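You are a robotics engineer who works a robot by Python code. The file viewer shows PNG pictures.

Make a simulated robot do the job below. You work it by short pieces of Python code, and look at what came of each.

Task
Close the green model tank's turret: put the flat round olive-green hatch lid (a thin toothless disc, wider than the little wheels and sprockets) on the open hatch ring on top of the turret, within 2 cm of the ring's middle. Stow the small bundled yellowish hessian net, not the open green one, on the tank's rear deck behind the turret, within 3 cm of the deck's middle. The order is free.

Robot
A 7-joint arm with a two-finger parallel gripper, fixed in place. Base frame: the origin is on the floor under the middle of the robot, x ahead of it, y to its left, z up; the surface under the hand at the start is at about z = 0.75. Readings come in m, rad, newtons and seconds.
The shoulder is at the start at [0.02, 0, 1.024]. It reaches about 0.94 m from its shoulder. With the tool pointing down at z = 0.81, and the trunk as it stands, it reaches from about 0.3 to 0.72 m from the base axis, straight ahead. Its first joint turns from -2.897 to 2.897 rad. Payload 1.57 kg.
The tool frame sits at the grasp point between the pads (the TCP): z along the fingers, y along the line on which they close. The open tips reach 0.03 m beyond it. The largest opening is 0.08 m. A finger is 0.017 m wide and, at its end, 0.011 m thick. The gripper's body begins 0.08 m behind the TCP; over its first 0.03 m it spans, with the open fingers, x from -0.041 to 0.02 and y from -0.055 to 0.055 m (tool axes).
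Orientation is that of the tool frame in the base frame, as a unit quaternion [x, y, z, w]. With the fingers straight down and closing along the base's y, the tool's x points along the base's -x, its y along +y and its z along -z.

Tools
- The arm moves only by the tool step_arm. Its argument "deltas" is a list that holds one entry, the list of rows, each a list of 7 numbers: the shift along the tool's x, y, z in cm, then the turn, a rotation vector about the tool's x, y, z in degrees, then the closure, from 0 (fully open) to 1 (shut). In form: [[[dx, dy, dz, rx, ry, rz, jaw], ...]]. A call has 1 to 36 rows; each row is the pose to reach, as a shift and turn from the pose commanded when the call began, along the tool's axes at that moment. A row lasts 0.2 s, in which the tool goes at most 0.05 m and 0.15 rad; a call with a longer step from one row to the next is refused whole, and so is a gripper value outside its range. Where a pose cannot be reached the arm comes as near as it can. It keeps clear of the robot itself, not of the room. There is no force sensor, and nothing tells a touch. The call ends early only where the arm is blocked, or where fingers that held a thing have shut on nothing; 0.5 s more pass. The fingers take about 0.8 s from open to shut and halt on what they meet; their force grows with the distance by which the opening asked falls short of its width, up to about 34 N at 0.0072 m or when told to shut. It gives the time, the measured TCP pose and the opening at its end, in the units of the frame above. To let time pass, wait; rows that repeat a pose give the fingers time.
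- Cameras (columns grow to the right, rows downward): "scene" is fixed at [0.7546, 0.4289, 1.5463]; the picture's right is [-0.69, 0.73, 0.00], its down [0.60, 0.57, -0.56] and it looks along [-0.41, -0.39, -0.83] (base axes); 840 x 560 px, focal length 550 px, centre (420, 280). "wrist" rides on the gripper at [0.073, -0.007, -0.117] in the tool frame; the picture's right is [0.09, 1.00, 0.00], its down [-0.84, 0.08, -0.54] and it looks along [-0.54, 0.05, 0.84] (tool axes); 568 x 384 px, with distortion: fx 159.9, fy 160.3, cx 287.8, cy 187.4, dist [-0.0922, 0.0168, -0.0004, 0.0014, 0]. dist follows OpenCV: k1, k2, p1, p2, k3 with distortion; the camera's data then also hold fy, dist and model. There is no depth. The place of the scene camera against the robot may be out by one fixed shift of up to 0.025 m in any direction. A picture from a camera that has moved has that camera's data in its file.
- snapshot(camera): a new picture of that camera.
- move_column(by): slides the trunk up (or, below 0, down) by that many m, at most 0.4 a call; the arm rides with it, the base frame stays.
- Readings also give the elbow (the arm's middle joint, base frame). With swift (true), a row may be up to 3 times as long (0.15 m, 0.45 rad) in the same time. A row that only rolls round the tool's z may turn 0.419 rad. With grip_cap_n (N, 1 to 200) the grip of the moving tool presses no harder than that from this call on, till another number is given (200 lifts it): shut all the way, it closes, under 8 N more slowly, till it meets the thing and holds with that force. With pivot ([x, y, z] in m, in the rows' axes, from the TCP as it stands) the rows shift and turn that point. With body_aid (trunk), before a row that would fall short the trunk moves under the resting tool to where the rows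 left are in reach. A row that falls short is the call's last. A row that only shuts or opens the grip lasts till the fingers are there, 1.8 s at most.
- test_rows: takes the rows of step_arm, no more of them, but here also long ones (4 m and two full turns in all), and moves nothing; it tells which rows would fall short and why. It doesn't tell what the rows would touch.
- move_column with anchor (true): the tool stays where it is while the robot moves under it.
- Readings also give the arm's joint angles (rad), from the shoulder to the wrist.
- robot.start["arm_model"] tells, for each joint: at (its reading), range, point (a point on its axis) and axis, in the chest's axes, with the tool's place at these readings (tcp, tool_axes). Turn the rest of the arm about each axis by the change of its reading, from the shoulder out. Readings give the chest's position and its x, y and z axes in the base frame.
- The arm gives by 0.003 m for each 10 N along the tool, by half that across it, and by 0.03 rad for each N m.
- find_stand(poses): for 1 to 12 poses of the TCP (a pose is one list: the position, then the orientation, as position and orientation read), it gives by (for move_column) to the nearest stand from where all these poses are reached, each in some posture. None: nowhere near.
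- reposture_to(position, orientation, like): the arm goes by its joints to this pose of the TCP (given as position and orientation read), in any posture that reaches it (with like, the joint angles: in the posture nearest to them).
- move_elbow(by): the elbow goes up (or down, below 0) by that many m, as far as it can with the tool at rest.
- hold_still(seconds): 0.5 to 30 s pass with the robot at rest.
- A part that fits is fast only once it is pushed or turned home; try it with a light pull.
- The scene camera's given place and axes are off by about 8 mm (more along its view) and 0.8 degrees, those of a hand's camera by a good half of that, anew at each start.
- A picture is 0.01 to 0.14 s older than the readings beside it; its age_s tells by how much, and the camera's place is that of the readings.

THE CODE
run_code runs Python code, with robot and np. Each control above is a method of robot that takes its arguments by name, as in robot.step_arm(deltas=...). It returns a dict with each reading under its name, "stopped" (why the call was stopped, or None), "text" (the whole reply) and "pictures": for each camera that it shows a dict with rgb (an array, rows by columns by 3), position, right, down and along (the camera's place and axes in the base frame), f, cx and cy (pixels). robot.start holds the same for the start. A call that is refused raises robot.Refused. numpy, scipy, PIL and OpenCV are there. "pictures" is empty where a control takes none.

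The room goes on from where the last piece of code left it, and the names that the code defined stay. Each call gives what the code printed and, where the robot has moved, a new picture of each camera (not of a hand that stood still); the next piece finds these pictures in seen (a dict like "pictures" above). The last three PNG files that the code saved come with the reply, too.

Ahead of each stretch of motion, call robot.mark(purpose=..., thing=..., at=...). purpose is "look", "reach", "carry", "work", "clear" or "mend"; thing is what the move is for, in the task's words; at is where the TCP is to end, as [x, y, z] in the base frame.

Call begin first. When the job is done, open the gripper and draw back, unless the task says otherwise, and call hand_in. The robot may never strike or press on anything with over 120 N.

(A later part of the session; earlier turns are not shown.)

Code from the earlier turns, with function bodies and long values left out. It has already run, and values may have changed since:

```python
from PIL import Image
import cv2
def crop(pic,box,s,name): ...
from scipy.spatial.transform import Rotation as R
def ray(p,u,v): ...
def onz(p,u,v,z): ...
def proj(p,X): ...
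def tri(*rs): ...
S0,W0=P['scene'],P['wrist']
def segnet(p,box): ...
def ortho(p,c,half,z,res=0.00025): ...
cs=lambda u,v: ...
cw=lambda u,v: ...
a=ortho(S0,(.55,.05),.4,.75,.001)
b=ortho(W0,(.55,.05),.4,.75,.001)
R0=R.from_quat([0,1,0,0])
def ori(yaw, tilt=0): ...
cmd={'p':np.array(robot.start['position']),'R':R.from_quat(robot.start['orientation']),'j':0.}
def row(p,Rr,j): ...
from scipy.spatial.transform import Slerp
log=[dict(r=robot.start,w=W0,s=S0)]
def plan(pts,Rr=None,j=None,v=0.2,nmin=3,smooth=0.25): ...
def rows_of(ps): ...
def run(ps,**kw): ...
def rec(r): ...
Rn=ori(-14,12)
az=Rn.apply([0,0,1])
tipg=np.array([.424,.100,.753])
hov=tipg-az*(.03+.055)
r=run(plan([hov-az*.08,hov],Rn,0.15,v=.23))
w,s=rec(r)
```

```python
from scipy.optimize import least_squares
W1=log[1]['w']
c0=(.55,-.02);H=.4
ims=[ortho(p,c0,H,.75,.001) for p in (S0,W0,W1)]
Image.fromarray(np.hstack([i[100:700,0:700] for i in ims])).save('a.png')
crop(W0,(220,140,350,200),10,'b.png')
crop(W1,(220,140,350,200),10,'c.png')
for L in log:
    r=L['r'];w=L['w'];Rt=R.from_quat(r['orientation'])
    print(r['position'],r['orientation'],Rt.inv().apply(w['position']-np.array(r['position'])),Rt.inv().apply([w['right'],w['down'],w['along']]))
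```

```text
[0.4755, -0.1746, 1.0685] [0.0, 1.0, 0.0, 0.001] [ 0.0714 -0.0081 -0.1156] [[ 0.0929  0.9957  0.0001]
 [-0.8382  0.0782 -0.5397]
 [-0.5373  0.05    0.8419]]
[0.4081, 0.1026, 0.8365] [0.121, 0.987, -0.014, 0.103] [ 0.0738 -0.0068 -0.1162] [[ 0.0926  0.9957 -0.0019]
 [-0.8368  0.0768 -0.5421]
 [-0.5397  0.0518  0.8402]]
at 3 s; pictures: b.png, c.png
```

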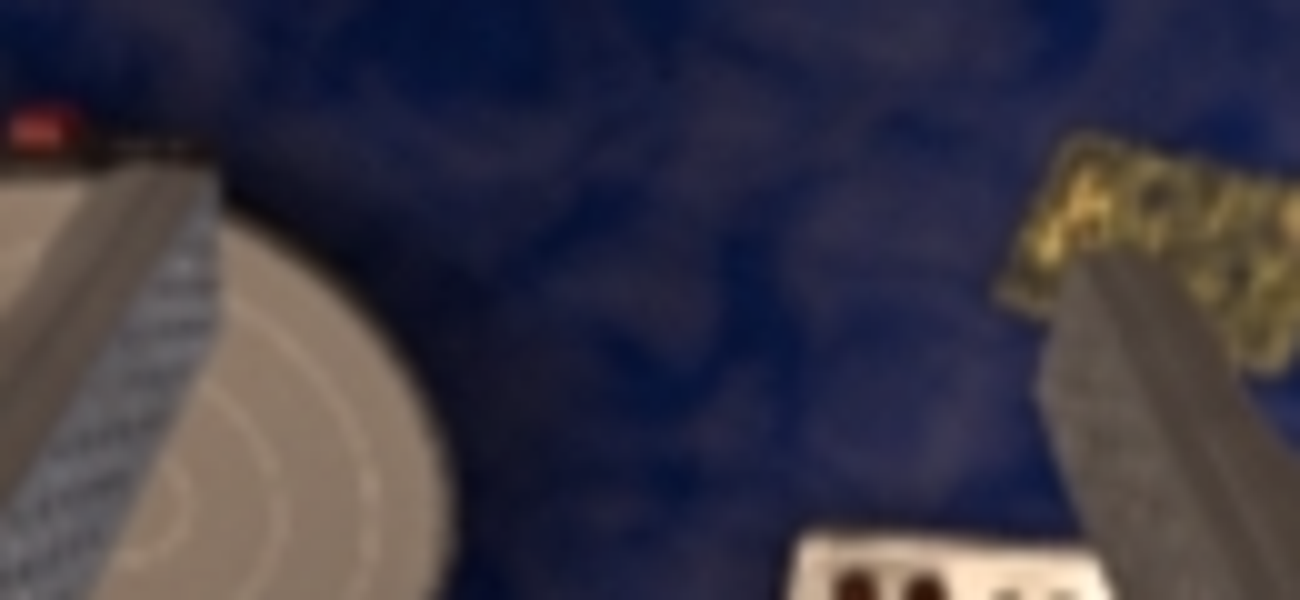

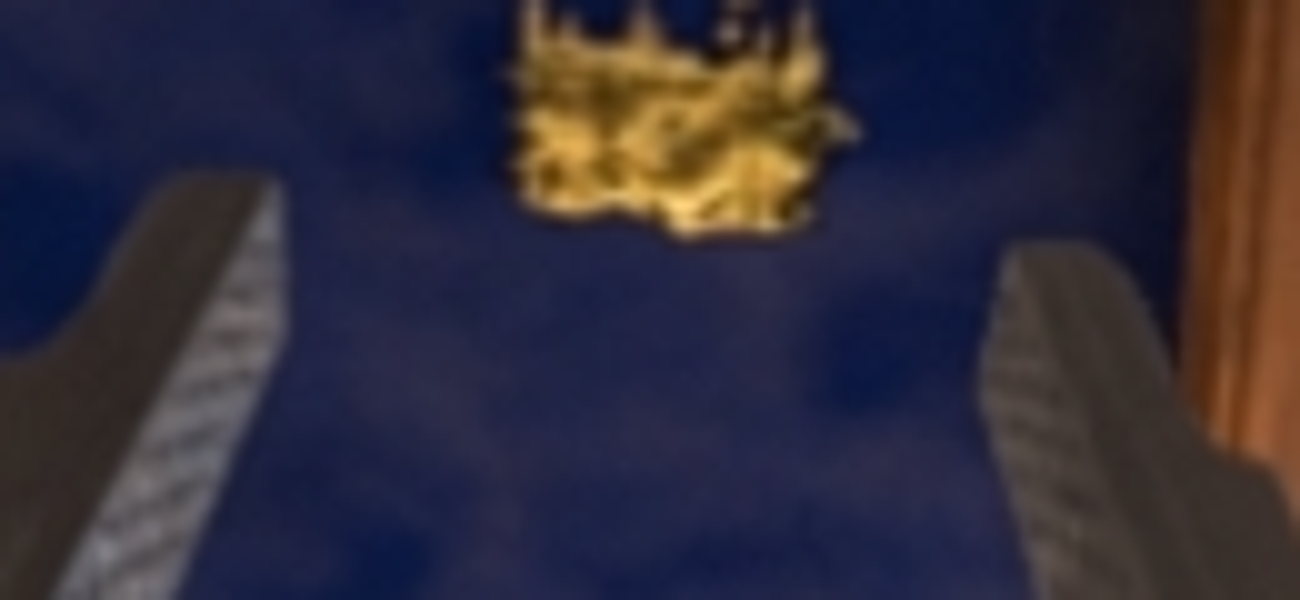

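```python
def fproj(p,X):
    D=np.atleast_2d(X)-p['position']
    z=D@p['along'];x=D@p['right']/z;y=D@p['down']/z
    if 'dist' in p:
        k1,k2,p1,p2,k3=p['dist'];r2=x*x+y*y;f=1+k1*r2+k2*r2*r2
        x,y=x*f+2*p1*x*y+p2*(r2+2*x*x),y*f+p1*(r2+2*y*y)+2*p2*x*y
    return np.stack([p['cx']+p['f']*x,p['cy']+p.get('fy',p['f'])*y],1)
def camR(p): return R.from_matrix(np.array([p['right'],p['down'],p['along']]).T)
def setcam(p,pos,Rc):
    q=dict(p);M=Rc.as_matrix();q.update(position=pos,right=M[:,0],down=M[:,1],along=M[:,2]);return q
tc0=np.array([.073,-.007,-.117]);Rc0=R.from_matrix(np.array([[.0927,.9957,-.001],[-.8375,.0775,-.541],[-.5385,.051,.841]]).T)
def toolmeas(L):
    R1=R.from_quat(L['r']['orientation']);p1=np.array(L['r']['position'])
    R2=camR(L['w'])*Rc0.inv();p2=L['w']['position']-R2.apply(tc0)
    return (p1+p2)/2,R.concatenate([R1,R2]).mean()
# x: wrist(6) scene(6) z, tipz, halfw, gapoff, then per view 6
NG=16
def unpack(x):
    sc=setcam(S0,S0['position']+x[6:9],R.from_rotvec(x[9:12])*camR(S0))
    T=[];Wc=[]
    for i,L in enumerate(log):
        if 'tm' not in L: L['tm']=toolmeas(L)
        p,Rt=L['tm'];d=x[NG+6*i:NG+6*i+6]
        p=p+d[:3];Rt=R.from_rotvec(d[3:])*Rt;T.append((p,Rt))
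        Wc.append(setcam(L['w'],p+Rt.apply(tc0+x[:3]),Rt*R.from_rotvec(x[3:6])*Rc0))
    return sc,Wc,T
def matmask(im):
    f=cv2.GaussianBlur(im.astype(np.float32),(0,0),1)
    return cv2.erode(((f[...,2]>f[...,1]*1.25+2)&(f[...,2]>f[...,0]*1.1)&(f[...,2]>25)).astype(np.uint8),np.ones((9,9)))
def feat(im):
    f=im.astype(np.float32);g=f[...,0]+.5*f[...,1]
    return cv2.GaussianBlur(g,(0,0),1.5)
def locres(p,X):
    J=(fproj(p,[X+[.001,0,0],X+[0,.001,0]])-fproj(p,X));return np.linalg.svd(J)[1][-1]
def match(A,B,z,srch=20,h=22,c0=(.58,.1),H=.5):
    a,b=ortho(A,c0,H,z,.001),ortho(B,c0,H,z,.001);ma,mb=matmask(a),matmask(b);fa,fb=feat(a),feat(b);n=a.shape[0];out=[]
    for i in range(h+srch,n-h-srch,24):
        for j in range(h+srch,n-h-srch,24):
            if not ma[i-h:i+h+1,j-h:j+h+1].all() or not mb[i,j]: continue
            m=cv2.matchTemplate(fb[i-h-srch:i+h+srch+1,j-h-srch:j+h+srch+1],fa[i-h:i+h+1,j-h:j+h+1],cv2.TM_CCOEFF_NORMED)
            k,l=np.unravel_index(m.argmax(),m.shape)
            if m.max()<.9 or min(k,l)==0 or max(k,l)==2*srch: continue
            if not mb[i+k-srch-h:i+k-srch+h+1,j+l-srch-h:j+l-srch+h+1].all(): continue
            g=np.array([m[k+1,l]-m[k-1,l],m[k,l+1]-m[k,l-1]])/2;hx=(m[k+1,l+1]+m[k-1,l-1]-m[k+1,l-1]-m[k-1,l+1])/4
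            d=-np.linalg.solve([[m[k+1,l]+m[k-1,l]-2*m[k,l],hx],[hx,m[k,l+1]+m[k,l-1]-2*m[k,l]]],g)
            if abs(d).max()>1.2: continue
            Xa=np.array([c0[0]+(i-n/2+.5)*.001,c0[1]+(j-n/2+.5)*.001,z]);Xb=Xa+np.r_[k-srch+d[0],l-srch+d[1],0]*.001
            if min(locres(A,Xa),locres(B,Xb))<.2: continue
            out.append(np.r_[fproj(A,Xa)[0],fproj(B,Xb)[0]])
    return np.array(out).reshape(-1,4)
def ndir(p,uv):
    if 'dist' in p:
        K=np.array([[p['f'],0,p['cx']],[0,p['fy'],p['cy']],[0,0,1]])
        xy=cv2.undistortPointsIter(np.ascontiguousarray(uv,float)[:,None],K,np.array(p['dist']),None,None,(3,60,1e-9))[:,0]
    else: xy=(uv-[p['cx'],p['cy']])/p['f']
    return np.c_[xy,np.ones(len(xy))]
def onzv(p,nd,z):
    d=nd@np.array([p['right'],p['down'],p['along']]);return p['position']+d*((z-p['position'][2])/d[:,2])[:,None]
def cc(box,s,u,v): return (box[0]+(u+.5)/s-.5,box[1]+(v+.5)/s-.5)
# fingertip inner corners: (view,cam,sx,sy,uv)
tips=[]
for i,l in enumerate([[(218,172),(220,322),(1075,252),(1037,390)],[(281,178),(290,328),(1008,245),(977,385)]]):
    for (sx,sy),uv in zip([(1,-1),(-1,-1),(1,1),(-1,1)],l): tips.append((i,'w',sx,sy,cc((220,140),10,*uv)))
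tips+=[(0,'s',-1,-1,cc((170,0),6,352,700)),(0,'s',1,-1,cc((170,0),6,404,671)),(1,'s',-1,-1,cc((350,200),6,340,526)),(1,'s',1,-1,cc((350,200),6,390,506))]
feats={}  # name -> list of (view or -1, uv)
M={}
def gcam(i,sc,Wc): return sc if i<0 else Wc[i]
def resid(x,parts=False):
    sc,Wc,T=unpack(x);z=.75+x[12];o={}
    o['prior']=np.r_[x[:3]/.003,x[3:6]/.006,x[6:9]/.012,x[9:12]/.01,x[12]/.005,x[13]/.002,x[14]/.001,x[15]/.0015,(x[NG:].reshape(-1,6)/[.0007,.0007,.0007,.002,.002,.002]).ravel()]
    for (a,b),(nd,uv) in M.items():
        e=(fproj(gcam(b,sc,Wc),onzv(gcam(a,sc,Wc),nd,z))-uv).ravel()/.4
        o[(a,b)]=np.sign(e)*np.sqrt(2*(np.sqrt(1+e*e)-1))
    e=[]
    for i,c,sx,sy,uv in tips:
        X=T[i][0]+T[i][1].apply([sx*(.008+x[14]),sy*(log[i]['r']['finger_gap']+x[15])/2,.03+x[13]])
        e+=list((fproj(Wc[i] if c=='w' else sc,X)[0]-uv)/.6)
    o['tips']=np.array(e)
    e=[]
    for n,ob in feats.items():
        X,_=tri(*[ray(gcam(i,sc,Wc),*uv) for i,uv in ob])
        for i,uv in ob: e+=list((fproj(gcam(i,sc,Wc),X)[0]-uv)/.6)
    o['feats']=np.array(e)
    return o if parts else np.concatenate(list(o.values()))
x=np.zeros(NG)
def solve(pairs,srch):
    global x,sc,Wc,T,cov
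    x=np.r_[x,np.zeros(NG+6*len(log)-len(x))]
    sc,Wc,T=unpack(x)
    for a,b in pairs:
        m=match(gcam(a,sc,Wc),gcam(b,sc,Wc),.75+x[12],srch)
        if len(m): M[(a,b)]=(ndir(gcam(a,sc,Wc),m[:,:2]),m[:,2:])
    s=least_squares(resid,x,x_scale=.001);x=s.x;cov=np.linalg.inv(s.jac.T@s.jac)
    sc,Wc,T=unpack(x)
def report():
    print('x',x[:NG]*1000);print('sd',np.sqrt(np.diag(cov))[:NG]*1000);print(x[NG:].reshape(-1,6)*1000)
    for k,v in resid(x,True).items():
        if len(v): print(k,len(v)//2,round(float(np.sqrt(np.mean(v**2))),2),end='; ')
    print()
pp=[(-1,0),(-1,1),(0,1)]
solve(pp,22);solve(pp,5);report();print(resid(x,True)['tips']*.6)
```

```text
x [-3.5551  4.14    5.2651 -1.2493 -9.8164 -2.2346  6.617  -0.7318 10.0999
 -5.6378  1.5353 -0.8148  1.0559 -2.1402 -0.1494  1.4854]
sd [0.424  0.387  1.6373 1.4921 1.4905 2.7534 1.836  1.7246 2.465  0.7643
 0.8672 2.7538 1.6322 1.5404 0.2046 0.5238]
[[ 0.1699  0.2804  0.2535  0.1053 -0.9584 -1.1939]
 [-0.1924 -0.2781 -0.3084 -0.2778 -0.0008  0.751 ]]
prior 14 0.72; (-1, 0) 208 0.16; (-1, 1) 114 0.36; (0, 1) 108 0.43; tips 12 0.43; 
[-0.1285  0.2991  0.5886  0.1077 -0.339  -0.3075  0.0002 -0.0026  0.0324
  0.2105 -0.2837 -0.0051  0.1531 -0.1899  0.0958 -0.0071 -0.2203  0.5268
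  0.1089  0.2285  0.4033 -0.412   0.0131 -0.1622]
at 3 s; pictures: none, as the robot has not moved
```

```python
def grid(im,half,res,step=.01):
    im=im.copy();n=im.shape[0]
    for k in np.arange(-int(half/step),int(half/step)+1):
        for l in np.arange(-int(half/step),int(half/step)+1):
            cv2.circle(im,(int(n/2+k*step/res),int(n/2+l*step/res)),3 if k==l==0 else 1,(255,0,0),-1)
    return im
rowsim=[]
for z in (.751,.758,.765):
    rowsim.append(np.hstack([grid(ortho(p,(.43,.105),.04,z,.00025),.04,.00025) for p in (sc,Wc[0],Wc[1])]))
Image.fromarray(np.vstack(rowsim)).save('a.png')
rs=[]
for p,box in [(sc,(400,305,432,340)),(Wc[0],(385,98,408,122)),(Wc[1],(265,135,310,168))]:
    m=segnet(p,box);v,u=np.nonzero(m);rs.append(ray(p,u.mean(),v.mean()))
print(tri(*rs)); print(T[1][0],cmd['p'])
for n,s,w in [('hatch',(453,599),(586,711)),('bay rl',(203,720),(428,768)),('bay rr',(305,878),(488,783)),('bay fr',(446,767),(545,733)),('bay fl',(342,612),(485,705)),('gun',(845,773),(780,653)),('rear r',(286,1018),(480,812))]:
    print(n,tri(ray(sc,*cs(*s)),ray(Wc[0],*cw(*w))))
crop(W1,(370,170,500,270),8,'b.png')
```

```text
(array([0.43  , 0.0998, 0.7556]), [0.00027671116247225344, 0.0001993525311188545, 0.0003079584341289776])
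[0.4077 0.1025 0.8358] [0.4069 0.1043 0.8361]
hatch (array([0.6025, 0.3198, 0.8345]), [0.00035822470187042195, 0.00035822470187037007])
bay rl (array([0.6526, 0.2942, 0.8109]), [0.0009326049675539555, 0.00093260496755399])
bay rr (array([0.6597, 0.3321, 0.8097]), [0.0016403073156242556, 0.001640307315624107])
bay fr (array([0.6261, 0.3382, 0.8137]), [0.0009793364459055017, 0.0009793364459053243])
bay fl (array([0.6166, 0.3003, 0.8116]), [4.947667906534528e-05, 4.947667906539541e-05])
gun (array([0.5711, 0.4017, 0.8266]), [0.00014617480967943862, 0.00014617480967943906])
rear r (array([0.6809, 0.3472, 0.8039]), [0.0020767579648951536, 0.0020767579648952516])
at 3 s; pictures: a.png, b.png
```

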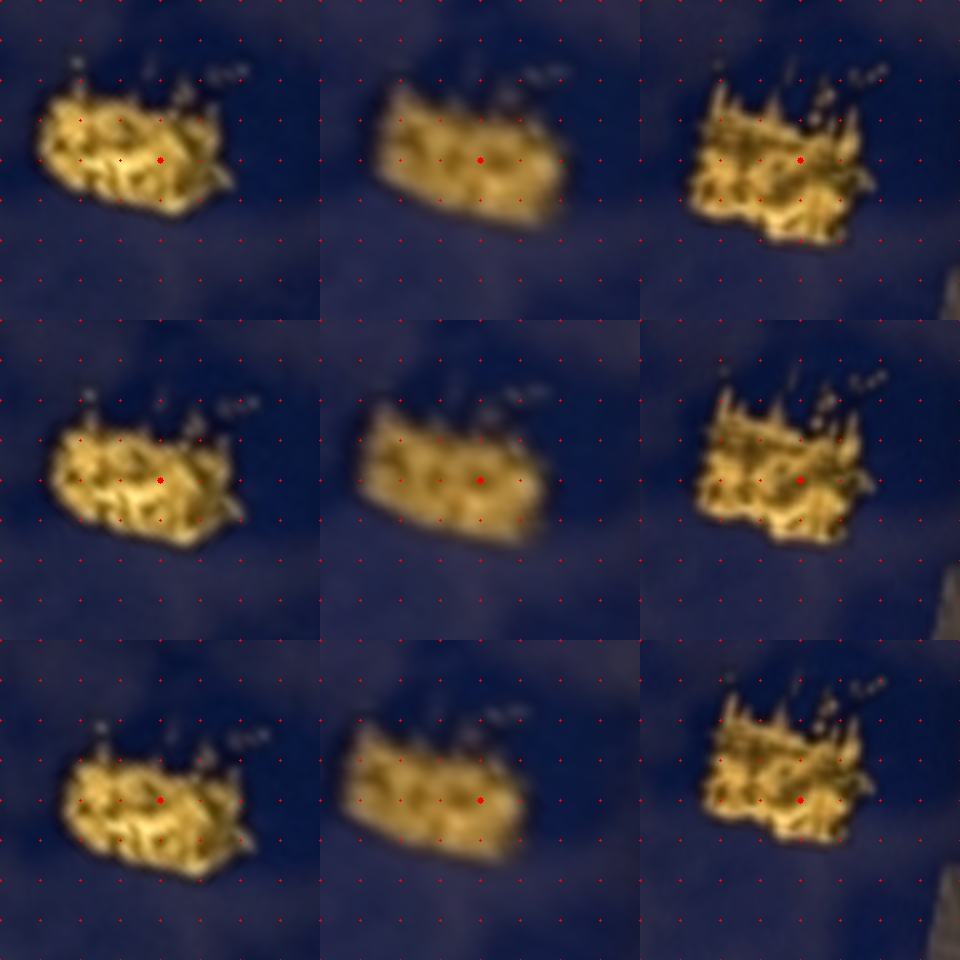

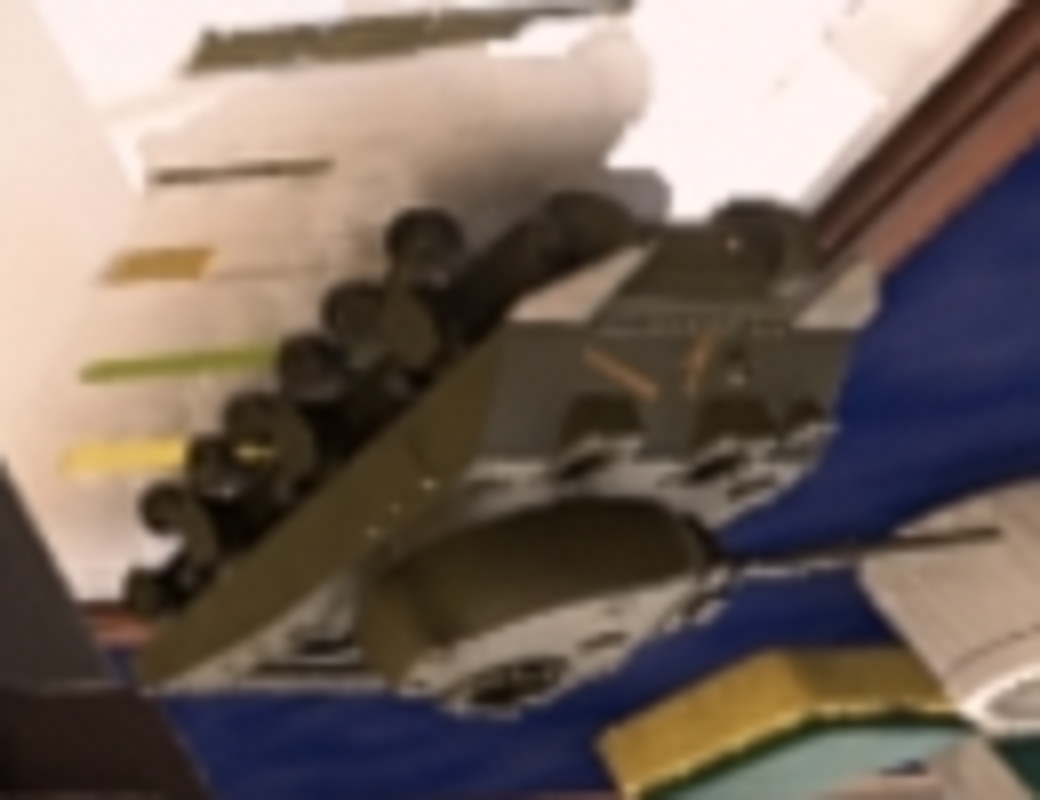

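```python
cmd['p']=cmd['p']+[.0009,-.001,-.0004]
tipg=np.array([.432,.1003,.7548]);g=tipg-az*.028
robot.mark(purpose='reach',thing='small bundled yellowish hessian net',at=list(map(float,g)))
ps=plan([g-az*.025,g],Rn,0.27,v=.08)
ps.append((g,Rn,1.))
r=run(ps,grip_cap_n=8)
w,s=rec(r)
crop(w,(220,120,350,210),8,'a.png')
crop(s,(370,260,470,360),8,'b.png')
```

```text
clock: 8.4
position: [0.4255, 0.1036, 0.7823]
orientation: [0.121, 0.987, -0.014, 0.102]
finger_gap: 0.0037
joint angles: [-0.269, 0.539, 0.042, 2.224, -0.572, 0.241, 1.094]
elbow: [0.2263, 0.0614, 1.3141]
joints allow a turn about the tool's z of: [3.491, -4.712]
trunk travel left (down, up): [-0.039, 0.076]
chest position: [-0.0005, 0.0001, 1.023]
chest axes: [[1.0, 0.0, 0.0], [0.0, 1.0, 0.0], [0.0, 0.0, 1.0]]
cmd [0.4264 0.1017 0.7822] err [-0.0009  0.0019  0.0001] [-0.121   0.2145  0.0038] stopped None
at 8 s; pictures: scene, wrist, a.png, b.png
```

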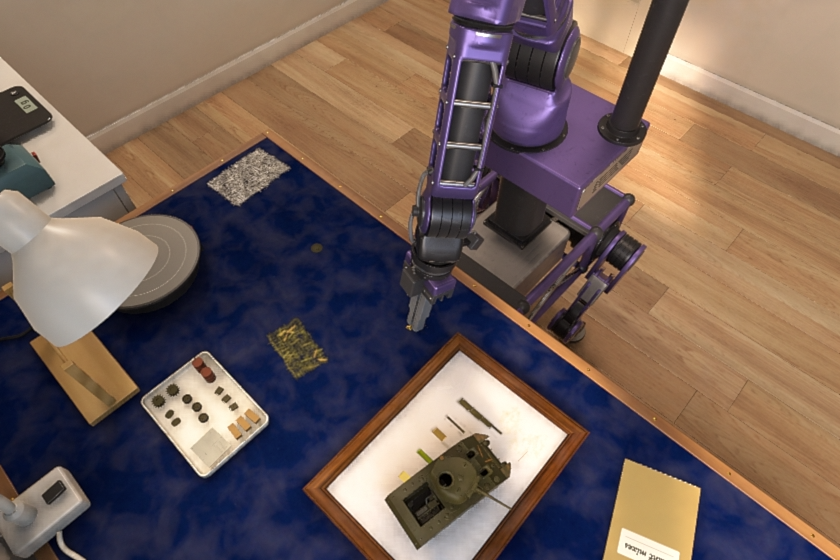

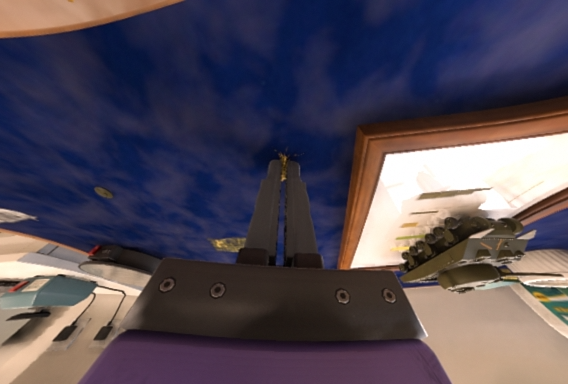

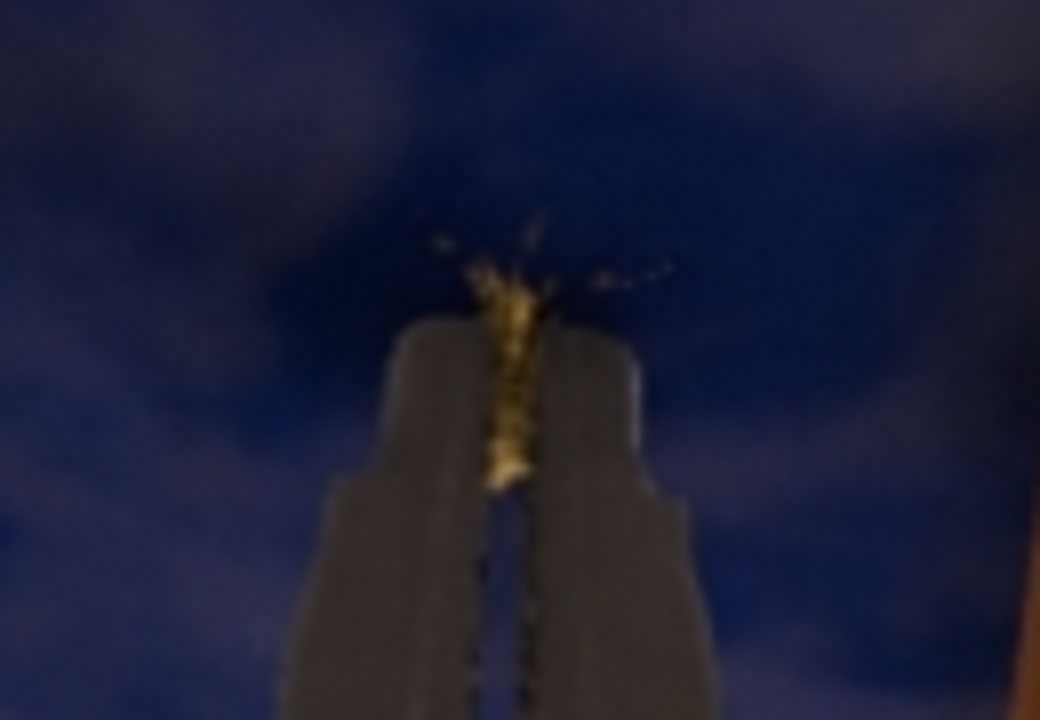

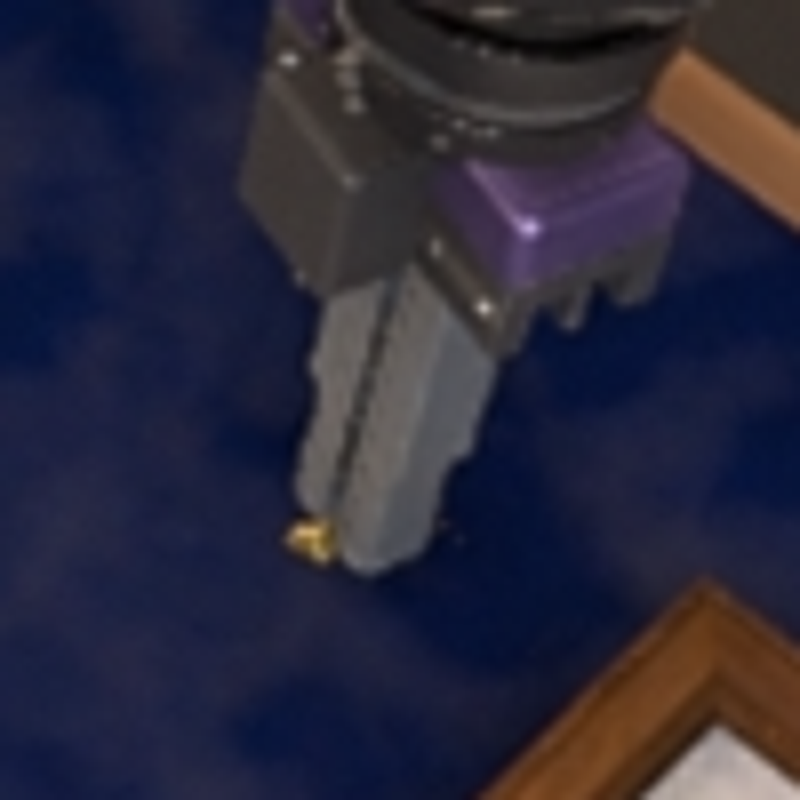

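```python
Rd=ori(-10,12);azd=Rd.apply([0,0,1])
tipd=np.array([.645,.315,.817])
h=tipd+[0,0,.035]-azd*.028
robot.mark(purpose='carry',thing='small bundled yellowish hessian net',at=list(map(float,tipd-azd*.028)))
ps=plan([cmd['p']+[0,0,.10],h+[-.003,-.01,.035],h],Rd,1.,v=.2)
print(robot.test_rows(deltas=rows_of(ps))['text'])
r=run(ps)
w,s=rec(r)
crop(w,(210,50,370,210),6,'a.png')
crop(s,(350,420,520,560),6,'b.png')
```

```text
every row is in reach
clock: 12.0
position: [0.6381, 0.3166, 0.8803]
orientation: [0.088, 0.991, -0.008, 0.104]
finger_gap: 0.0038
joint angles: [-0.389, 0.995, 0.278, 0.965, -0.419, 1.068, 0.881]
elbow: [0.3127, 0.1319, 1.1915]
joints allow a turn about the tool's z of: [2.443, -4.014]
trunk travel left (down, up): [-0.039, 0.076]
chest position: [-0.0005, 0.0001, 1.023]
chest axes: [[1.0, 0.0, 0.0], [0.0, 1.0, 0.0], [0.0, 0.0, 1.0]]
cmd [0.6393 0.316  0.8794] err [-0.0012  0.0006  0.0009] [ 0.1433  0.0056 -0.1343] stopped None
at 12 s; pictures: scene, wrist, a.png, b.png
```

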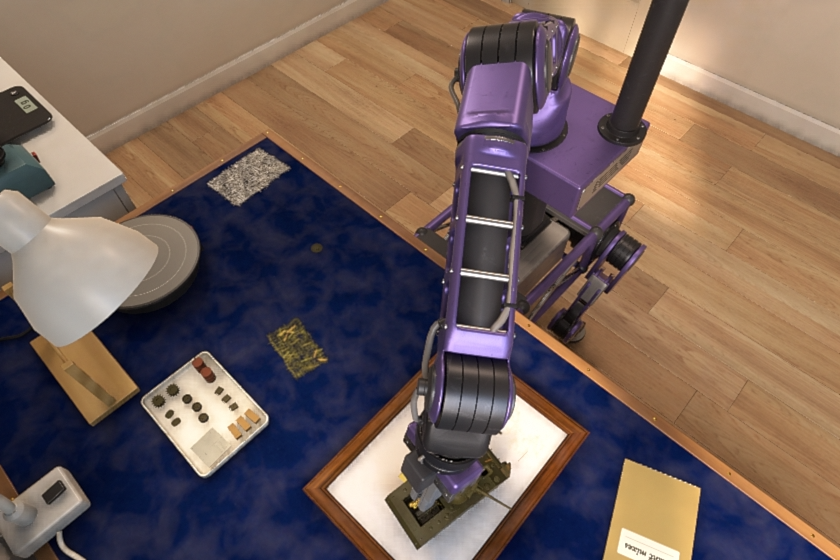

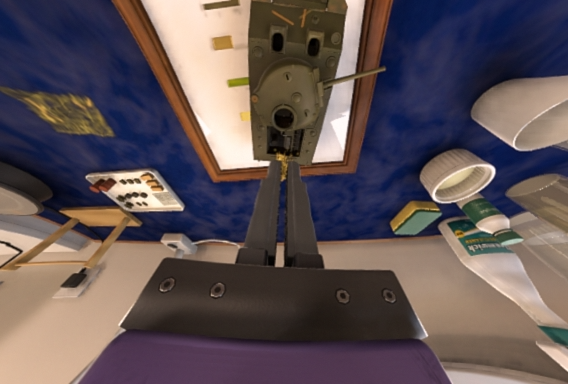

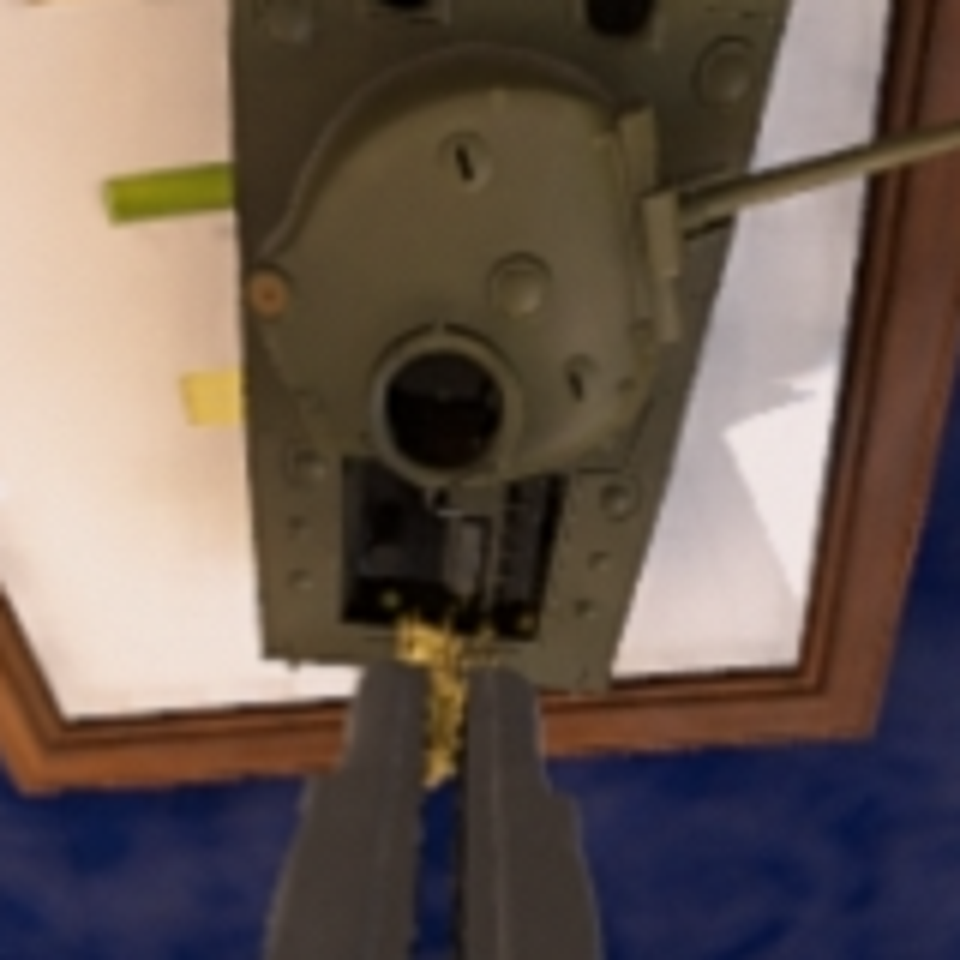

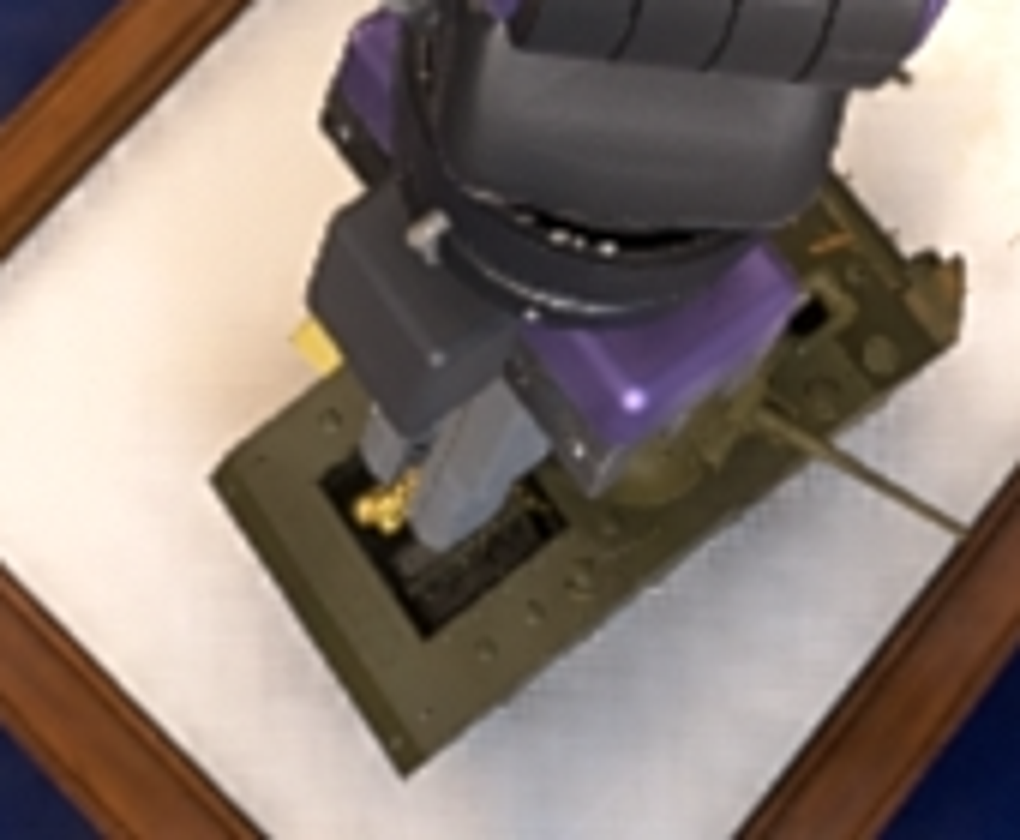

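```python
c3=lambda u,v:cc((210,50),6,u,v)
c1=lambda u,v:cc((370,170),8,u,v)
feats['hatch']=[(-1,cs(453,599)),(0,cw(586,711)),(3,c3(444,410))]
feats['bay rl']=[(-1,cs(200,720)),(0,cw(428,768)),(3,c3(340,622))]
feats['bay rr']=[(-1,cs(305,879)),(3,c3(536,641))]
feats['bay fr']=[(-1,cs(447,767)),(3,c3(572,473))]
feats['ant']=[(-1,cs(431,467)),(3,c3(267,292))]
feats['peri1']=[(-1,cs(570,509)),(3,c3(464,161))]
feats['peri2']=[(-1,cs(530,660)),(3,c3(577,383))]
feats['vent']=[(-1,cs(543,588)),(3,c3(519,289))]
feats['cap r1']=[(-1,cs(460,820)),(3,c3(618,499))]
feats['cap r2']=[(-1,cs(413,852)),(3,c3(599,563))]
feats['cap r3']=[(-1,cs(365,890)),(3,c3(585,610))]
feats['cap l3']=[(-1,cs(209,659)),(3,c3(301,581))]
feats['rear r']=[(-1,cs(286,1018)),(3,c3(608,690))]
feats['rear l']=[(-1,cs(90,718)),(3,c3(265,657))]
feats['eng']=[(-1,cs(350,775)),(3,c3(484,520))]
pp=[(-1,0),(-1,1),(0,1),(-1,2),(0,2),(1,2),(-1,3),(0,3),(1,3)]
F=dict(feats)
for k in ('rear r','rear l','eng'): feats.pop(k)
solve(pp,8);solve(pp,4);report()
for n,ob in F.items(): print(n,*map(np.array,tri(*[ray(gcam(i,sc,Wc),*uv) for i,uv in ob])))
Image.fromarray(np.hstack([grid(ortho(p,(.64,.32),.06,.812,.0002),.06,.0002) for p in (sc,Wc[3])])).point(lambda v:255*(v/255)**.6).save('a.png')
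print(T[2][0],T[3][0],cmd['p'])
```

```text
x [-3.7597  4.1113  5.714  -1.1254 -9.7468 -2.8476  5.2373 -0.933   9.0868
 -5.8165  0.8896 -0.2399  1.0466 -2.0304 -0.1694  1.2876]
sd [0.347  0.3056 1.5557 1.0851 1.076  1.8657 1.1056 0.9608 1.9579 0.6344
 0.7107 1.7441 1.5444 1.5187 0.2032 0.4913]
[[ 0.0885  0.5885  0.086   0.2759 -0.6158 -1.4187]
 [-0.4837 -0.3033 -0.1509 -0.0796  0.0055  0.6845]
 [ 0.1341 -0.5046 -0.3498  0.2881 -0.5355 -0.0455]
 [ 0.2444  0.222   0.3637 -0.8294  0.1796  0.3994]]
prior 20 0.65; (-1, 0) 208 0.16; (-1, 1) 110 0.36; (0, 1) 107 0.43; (-1, 2) 77 0.66; (0, 2) 77 0.7; (1, 2) 54 0.71; (-1, 3) 43 0.31; (0, 3) 19 0.35; (1, 3) 17 0.49; tips 12 0.45; feats 26 0.36; 
hatch [0.6021 0.3195 0.8344] [0.0002 0.0004 0.0003]
bay rl [0.6521 0.2933 0.8112] [0.0011 0.0013 0.0005]
bay rr [0.6606 0.3315 0.8097] [0.0003 0.0003]
bay fr [0.624  0.3388 0.8122] [0.0005 0.0005]
ant [0.5844 0.297  0.8331] [0. 0.]
peri1 [0.5708 0.3252 0.8345] [0.0001 0.0001]
peri2 [0.6002 0.3392 0.8334] [0.0001 0.0001]
vent [0.587  0.3315 0.8329] [0.0001 0.0001]
cap r1 [0.6299 0.3474 0.8112] [0.0002 0.0002]
cap r2 [0.6417 0.3443 0.8128] [0.0002 0.0002]
cap r3 [0.6536 0.3418 0.81  ] [0.0001 0.0001]
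cap l3 [0.6428 0.2861 0.8103] [0.0005 0.0005]
rear r [0.6814 0.3465 0.8004] [0.001 0.001]
rear l [0.6676 0.2725 0.7991] [0.0007 0.0007]
eng [0.6376 0.3227 0.8008] [0. 0.]
[0.4258 0.1024 0.7821] [0.6381 0.3174 0.8797] [0.6393 0.316  0.8794]
at 12 s; pictures: a.png
```

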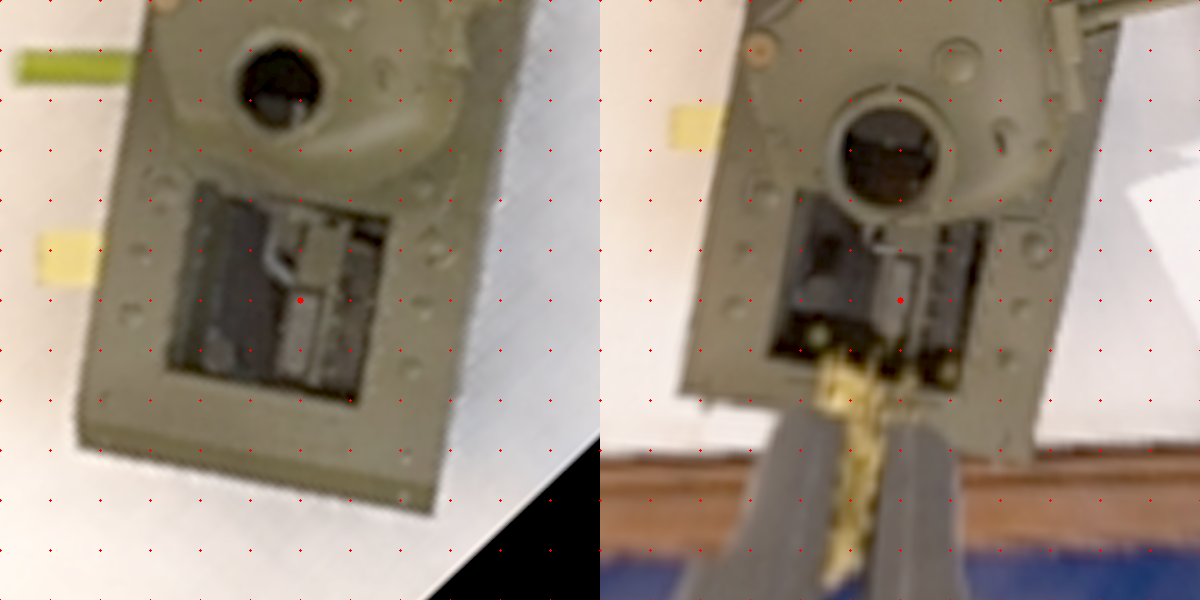

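```python
tipd=np.array([.6595,.3112,.8158]);g=tipd-azd*.028
robot.mark(purpose='carry',thing='small bundled yellowish hessian net',at=list(map(float,g)))
ps=plan([g+[0,0,.018],g],Rd,1.,v=.06)
print(robot.test_rows(deltas=rows_of(ps))['text'])
r=run(ps)
w,s=rec(r)
crop(w,(220,90,350,200),7,'c.png')
robot.mark(purpose='clear',thing='small bundled yellowish hessian net',at=list(map(float,g)))
r=run([(g,Rd,1-o/.08) for o in (.013,.021,.029,.037,.045,.054)])
w,s=rec(r)
crop(w,(220,90,350,200),7,'a.png')
crop(s,(360,460,460,560),8,'b.png')
```

```text
every row is in reach
clock: 13.6
position: [0.6526, 0.3125, 0.8426]
orientation: [0.088, 0.991, -0.008, 0.104]
finger_gap: 0.0038
joint angles: [-0.386, 1.077, 0.265, 0.909, -0.422, 1.038, 0.864]
elbow: [0.3227, 0.1346, 1.1644]
joints allow a turn about the tool's z of: [2.443, -4.014]
trunk travel left (down, up): [-0.039, 0.076]
chest position: [-0.0005, 0.0001, 1.023]
chest axes: [[1.0, 0.0, 0.0], [0.0, 1.0, 0.0], [0.0, 0.0, 1.0]]
cmd [0.6538 0.3122 0.8432] err [-0.0012  0.0003 -0.0006] [ 0.1433  0.0056 -0.1343] stopped None
clock: 15.3
position: [0.6526, 0.3124, 0.8426]
orientation: [0.088, 0.991, -0.008, 0.104]
finger_gap: 0.0543
joint angles: [-0.386, 1.077, 0.265, 0.909, -0.422, 1.038, 0.864]
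elbow: [0.3227, 0.1346, 1.1644]
joints allow a turn about the tool's z of: [2.443, -4.014]
trunk travel left (down, up): [-0.039, 0.076]
chest position: [-0.0005, 0.0001, 1.023]
chest axes: [[1.0, 0.0, 0.0], [0.0, 1.0, 0.0], [0.0, 0.0, 1.0]]
cmd [0.6538 0.3122 0.8432] err [-0.0012  0.0002 -0.0006] [ 0.1433  0.0056 -0.1343] stopped None
at 15 s; pictures: scene, wrist, c.png, a.png, b.png
```

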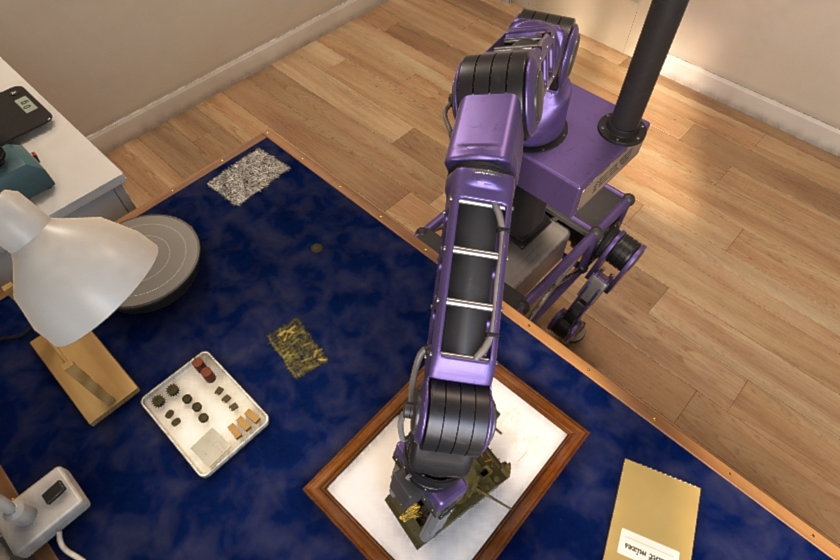

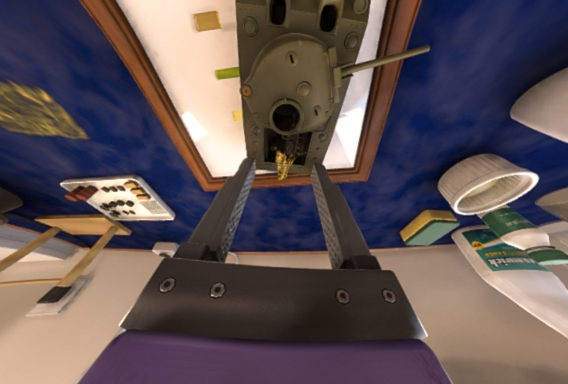

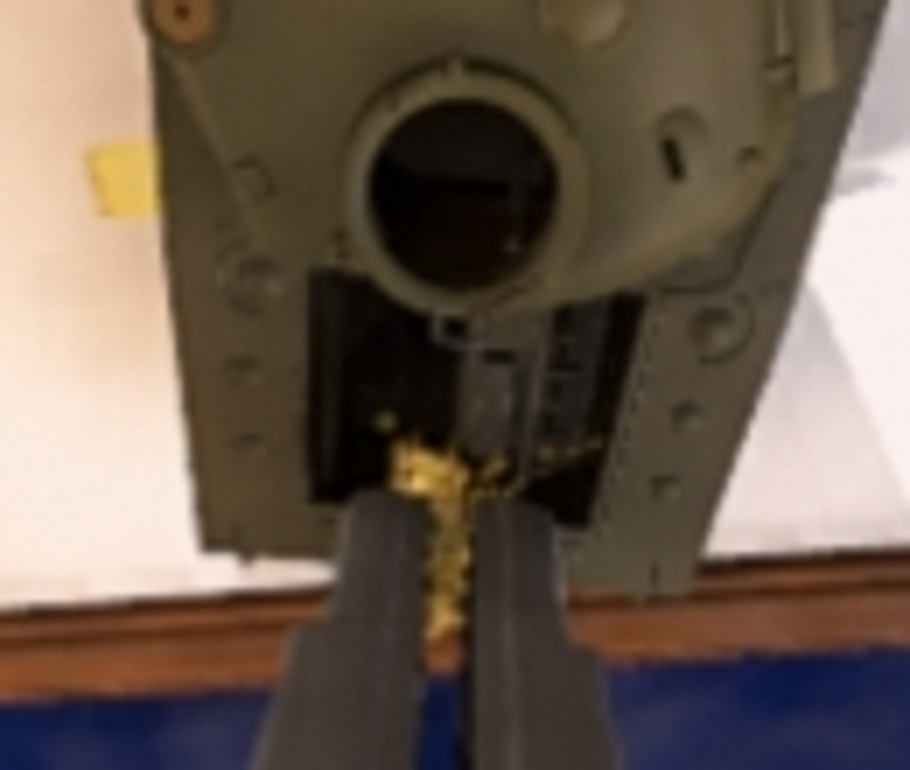

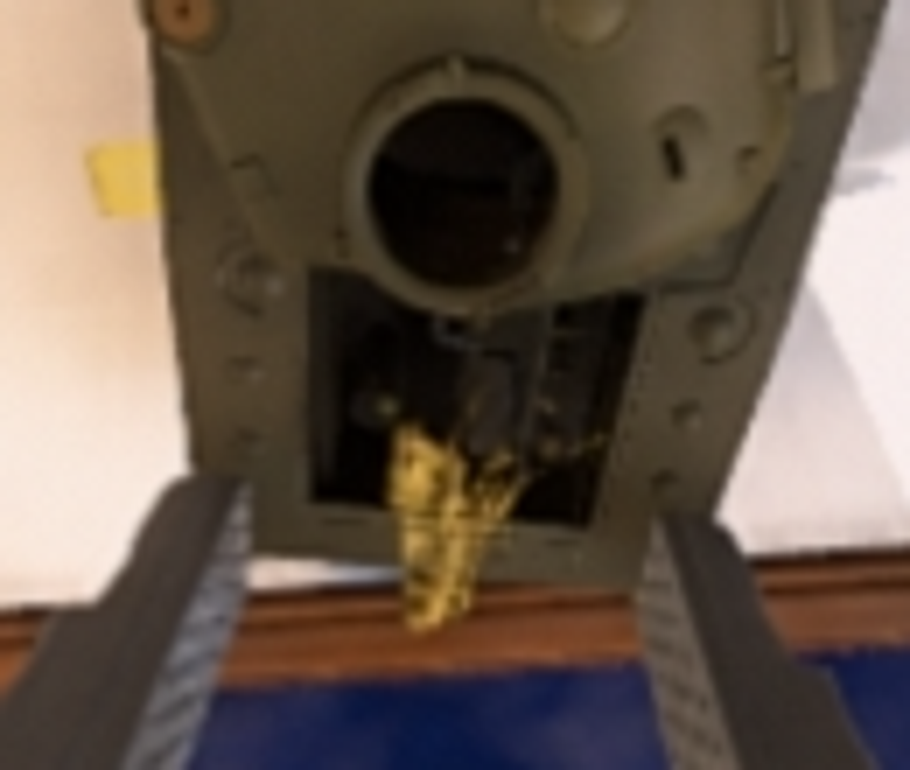

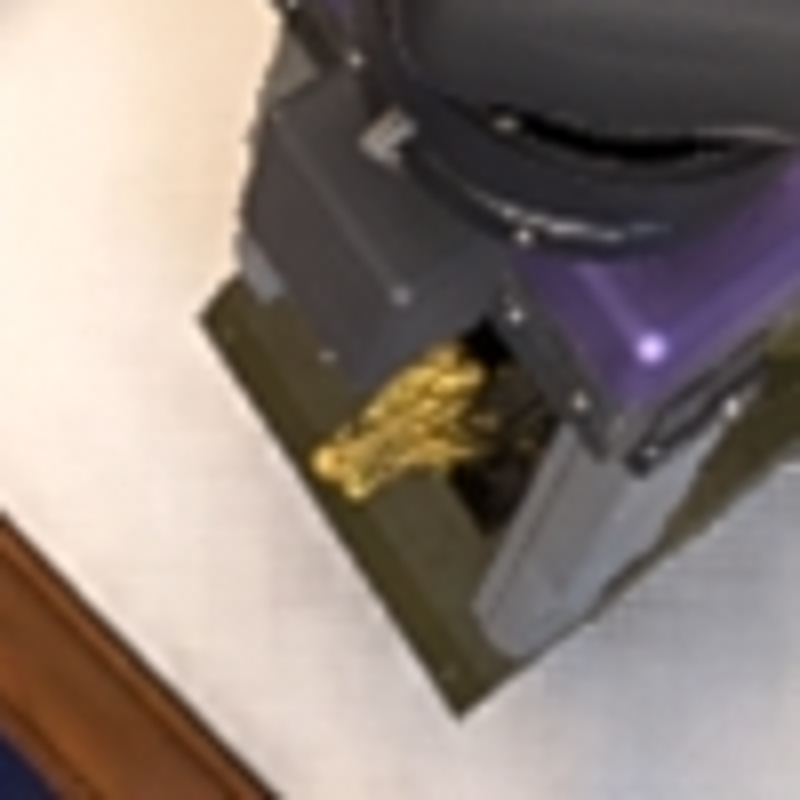

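```python
def blob(p,X,rad=14):
    u,v=fproj(p,X)[0];u0,v0=int(round(u)),int(round(v))
    im=p['rgb'][v0-rad:v0+rad+1,u0-rad:u0+rad+1].astype(float)
    f=im[...,1]-im[...,2];bg=np.median(np.r_[f[0],f[-1],f[:,0],f[:,-1]]);a=np.clip(((f-bg)/(np.sort(f.ravel())[-10]-bg)-.4)/.4,0,1)
    vv,uu=np.mgrid[-rad:rad+1,-rad:rad+1];return (u0+(a*uu).sum()/a.sum(),v0+(a*vv).sum()/a.sum())
L0=onz(sc,316.3,247.5,.752)
ob=[(i,blob(gcam(i,sc,Wc),L0)) for i in (-1,0,1,2)]
Lp,e=tri(*[ray(gcam(i,sc,Wc),*uv) for i,uv in ob]);print(Lp,e)
Rl=ori(-40,0)
h=np.array([Lp[0],Lp[1],.751+.028+.025])
assert np.linalg.norm(Lp-L0)<.005
ps=plan([cmd['p']+[-.004,0,.085],[.50,.08,.90],h+[0,0,.06],h],Rl,.5,v=.22)
print(robot.test_rows(deltas=rows_of(ps))['text'])
print(np.array([q[0]+q[1].apply([0,0,.028]) for q in ps[:9]]))
robot.mark(purpose='reach',thing='hatch lid',at=[float(Lp[0]),float(Lp[1]),.779])
r=run(ps)
w,s=rec(r)
crop(w,(230,120,340,200),9,'a.png')
crop(s,(270,180,370,280),8,'b.png')
crop(s,(370,420,520,560),6,'c.png')
```

```text
[ 0.4374 -0.1451  0.753 ] [0.00012525968365613432, 0.00017361115704108934, 9.483803323969954e-05, 0.00018210043022233574]
every row is in reach
[[0.6593 0.3112 0.8189]
 [0.6588 0.3112 0.8281]
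 [0.6579 0.3111 0.8433]
 [0.6551 0.3086 0.8637]
 [0.6446 0.2941 0.8818]
 [0.6278 0.2693 0.8888]
 [0.6085 0.2402 0.89  ]
 [0.5874 0.2082 0.8879]
 [0.5652 0.174  0.8838]]
clock: 20.1
position: [0.4371, -0.1445, 0.8041]
orientation: [0.34, 0.94, -0.002, 0.0]
finger_gap: 0.0387
joint angles: [0.461, 0.576, 0.157, 2.014, -0.169, 0.564, 0.511]
elbow: [0.2246, -0.0947, 1.3075]
joints allow a turn about the tool's z of: [3.491, -4.363]
trunk travel left (down, up): [-0.039, 0.076]
chest position: [-0.0004, 0.0001, 1.0231]
chest axes: [[1.0, 0.0, -0.0001], [0.0, 1.0, 0.0], [0.0001, 0.0, 1.0]]
cmd [ 0.4374 -0.1451  0.804 ] err [-0.0003  0.0006  0.0001] [-0.2154  0.0784  0.2297] stopped None
at 20 s; pictures: scene, wrist, a.png, b.png, c.png
```

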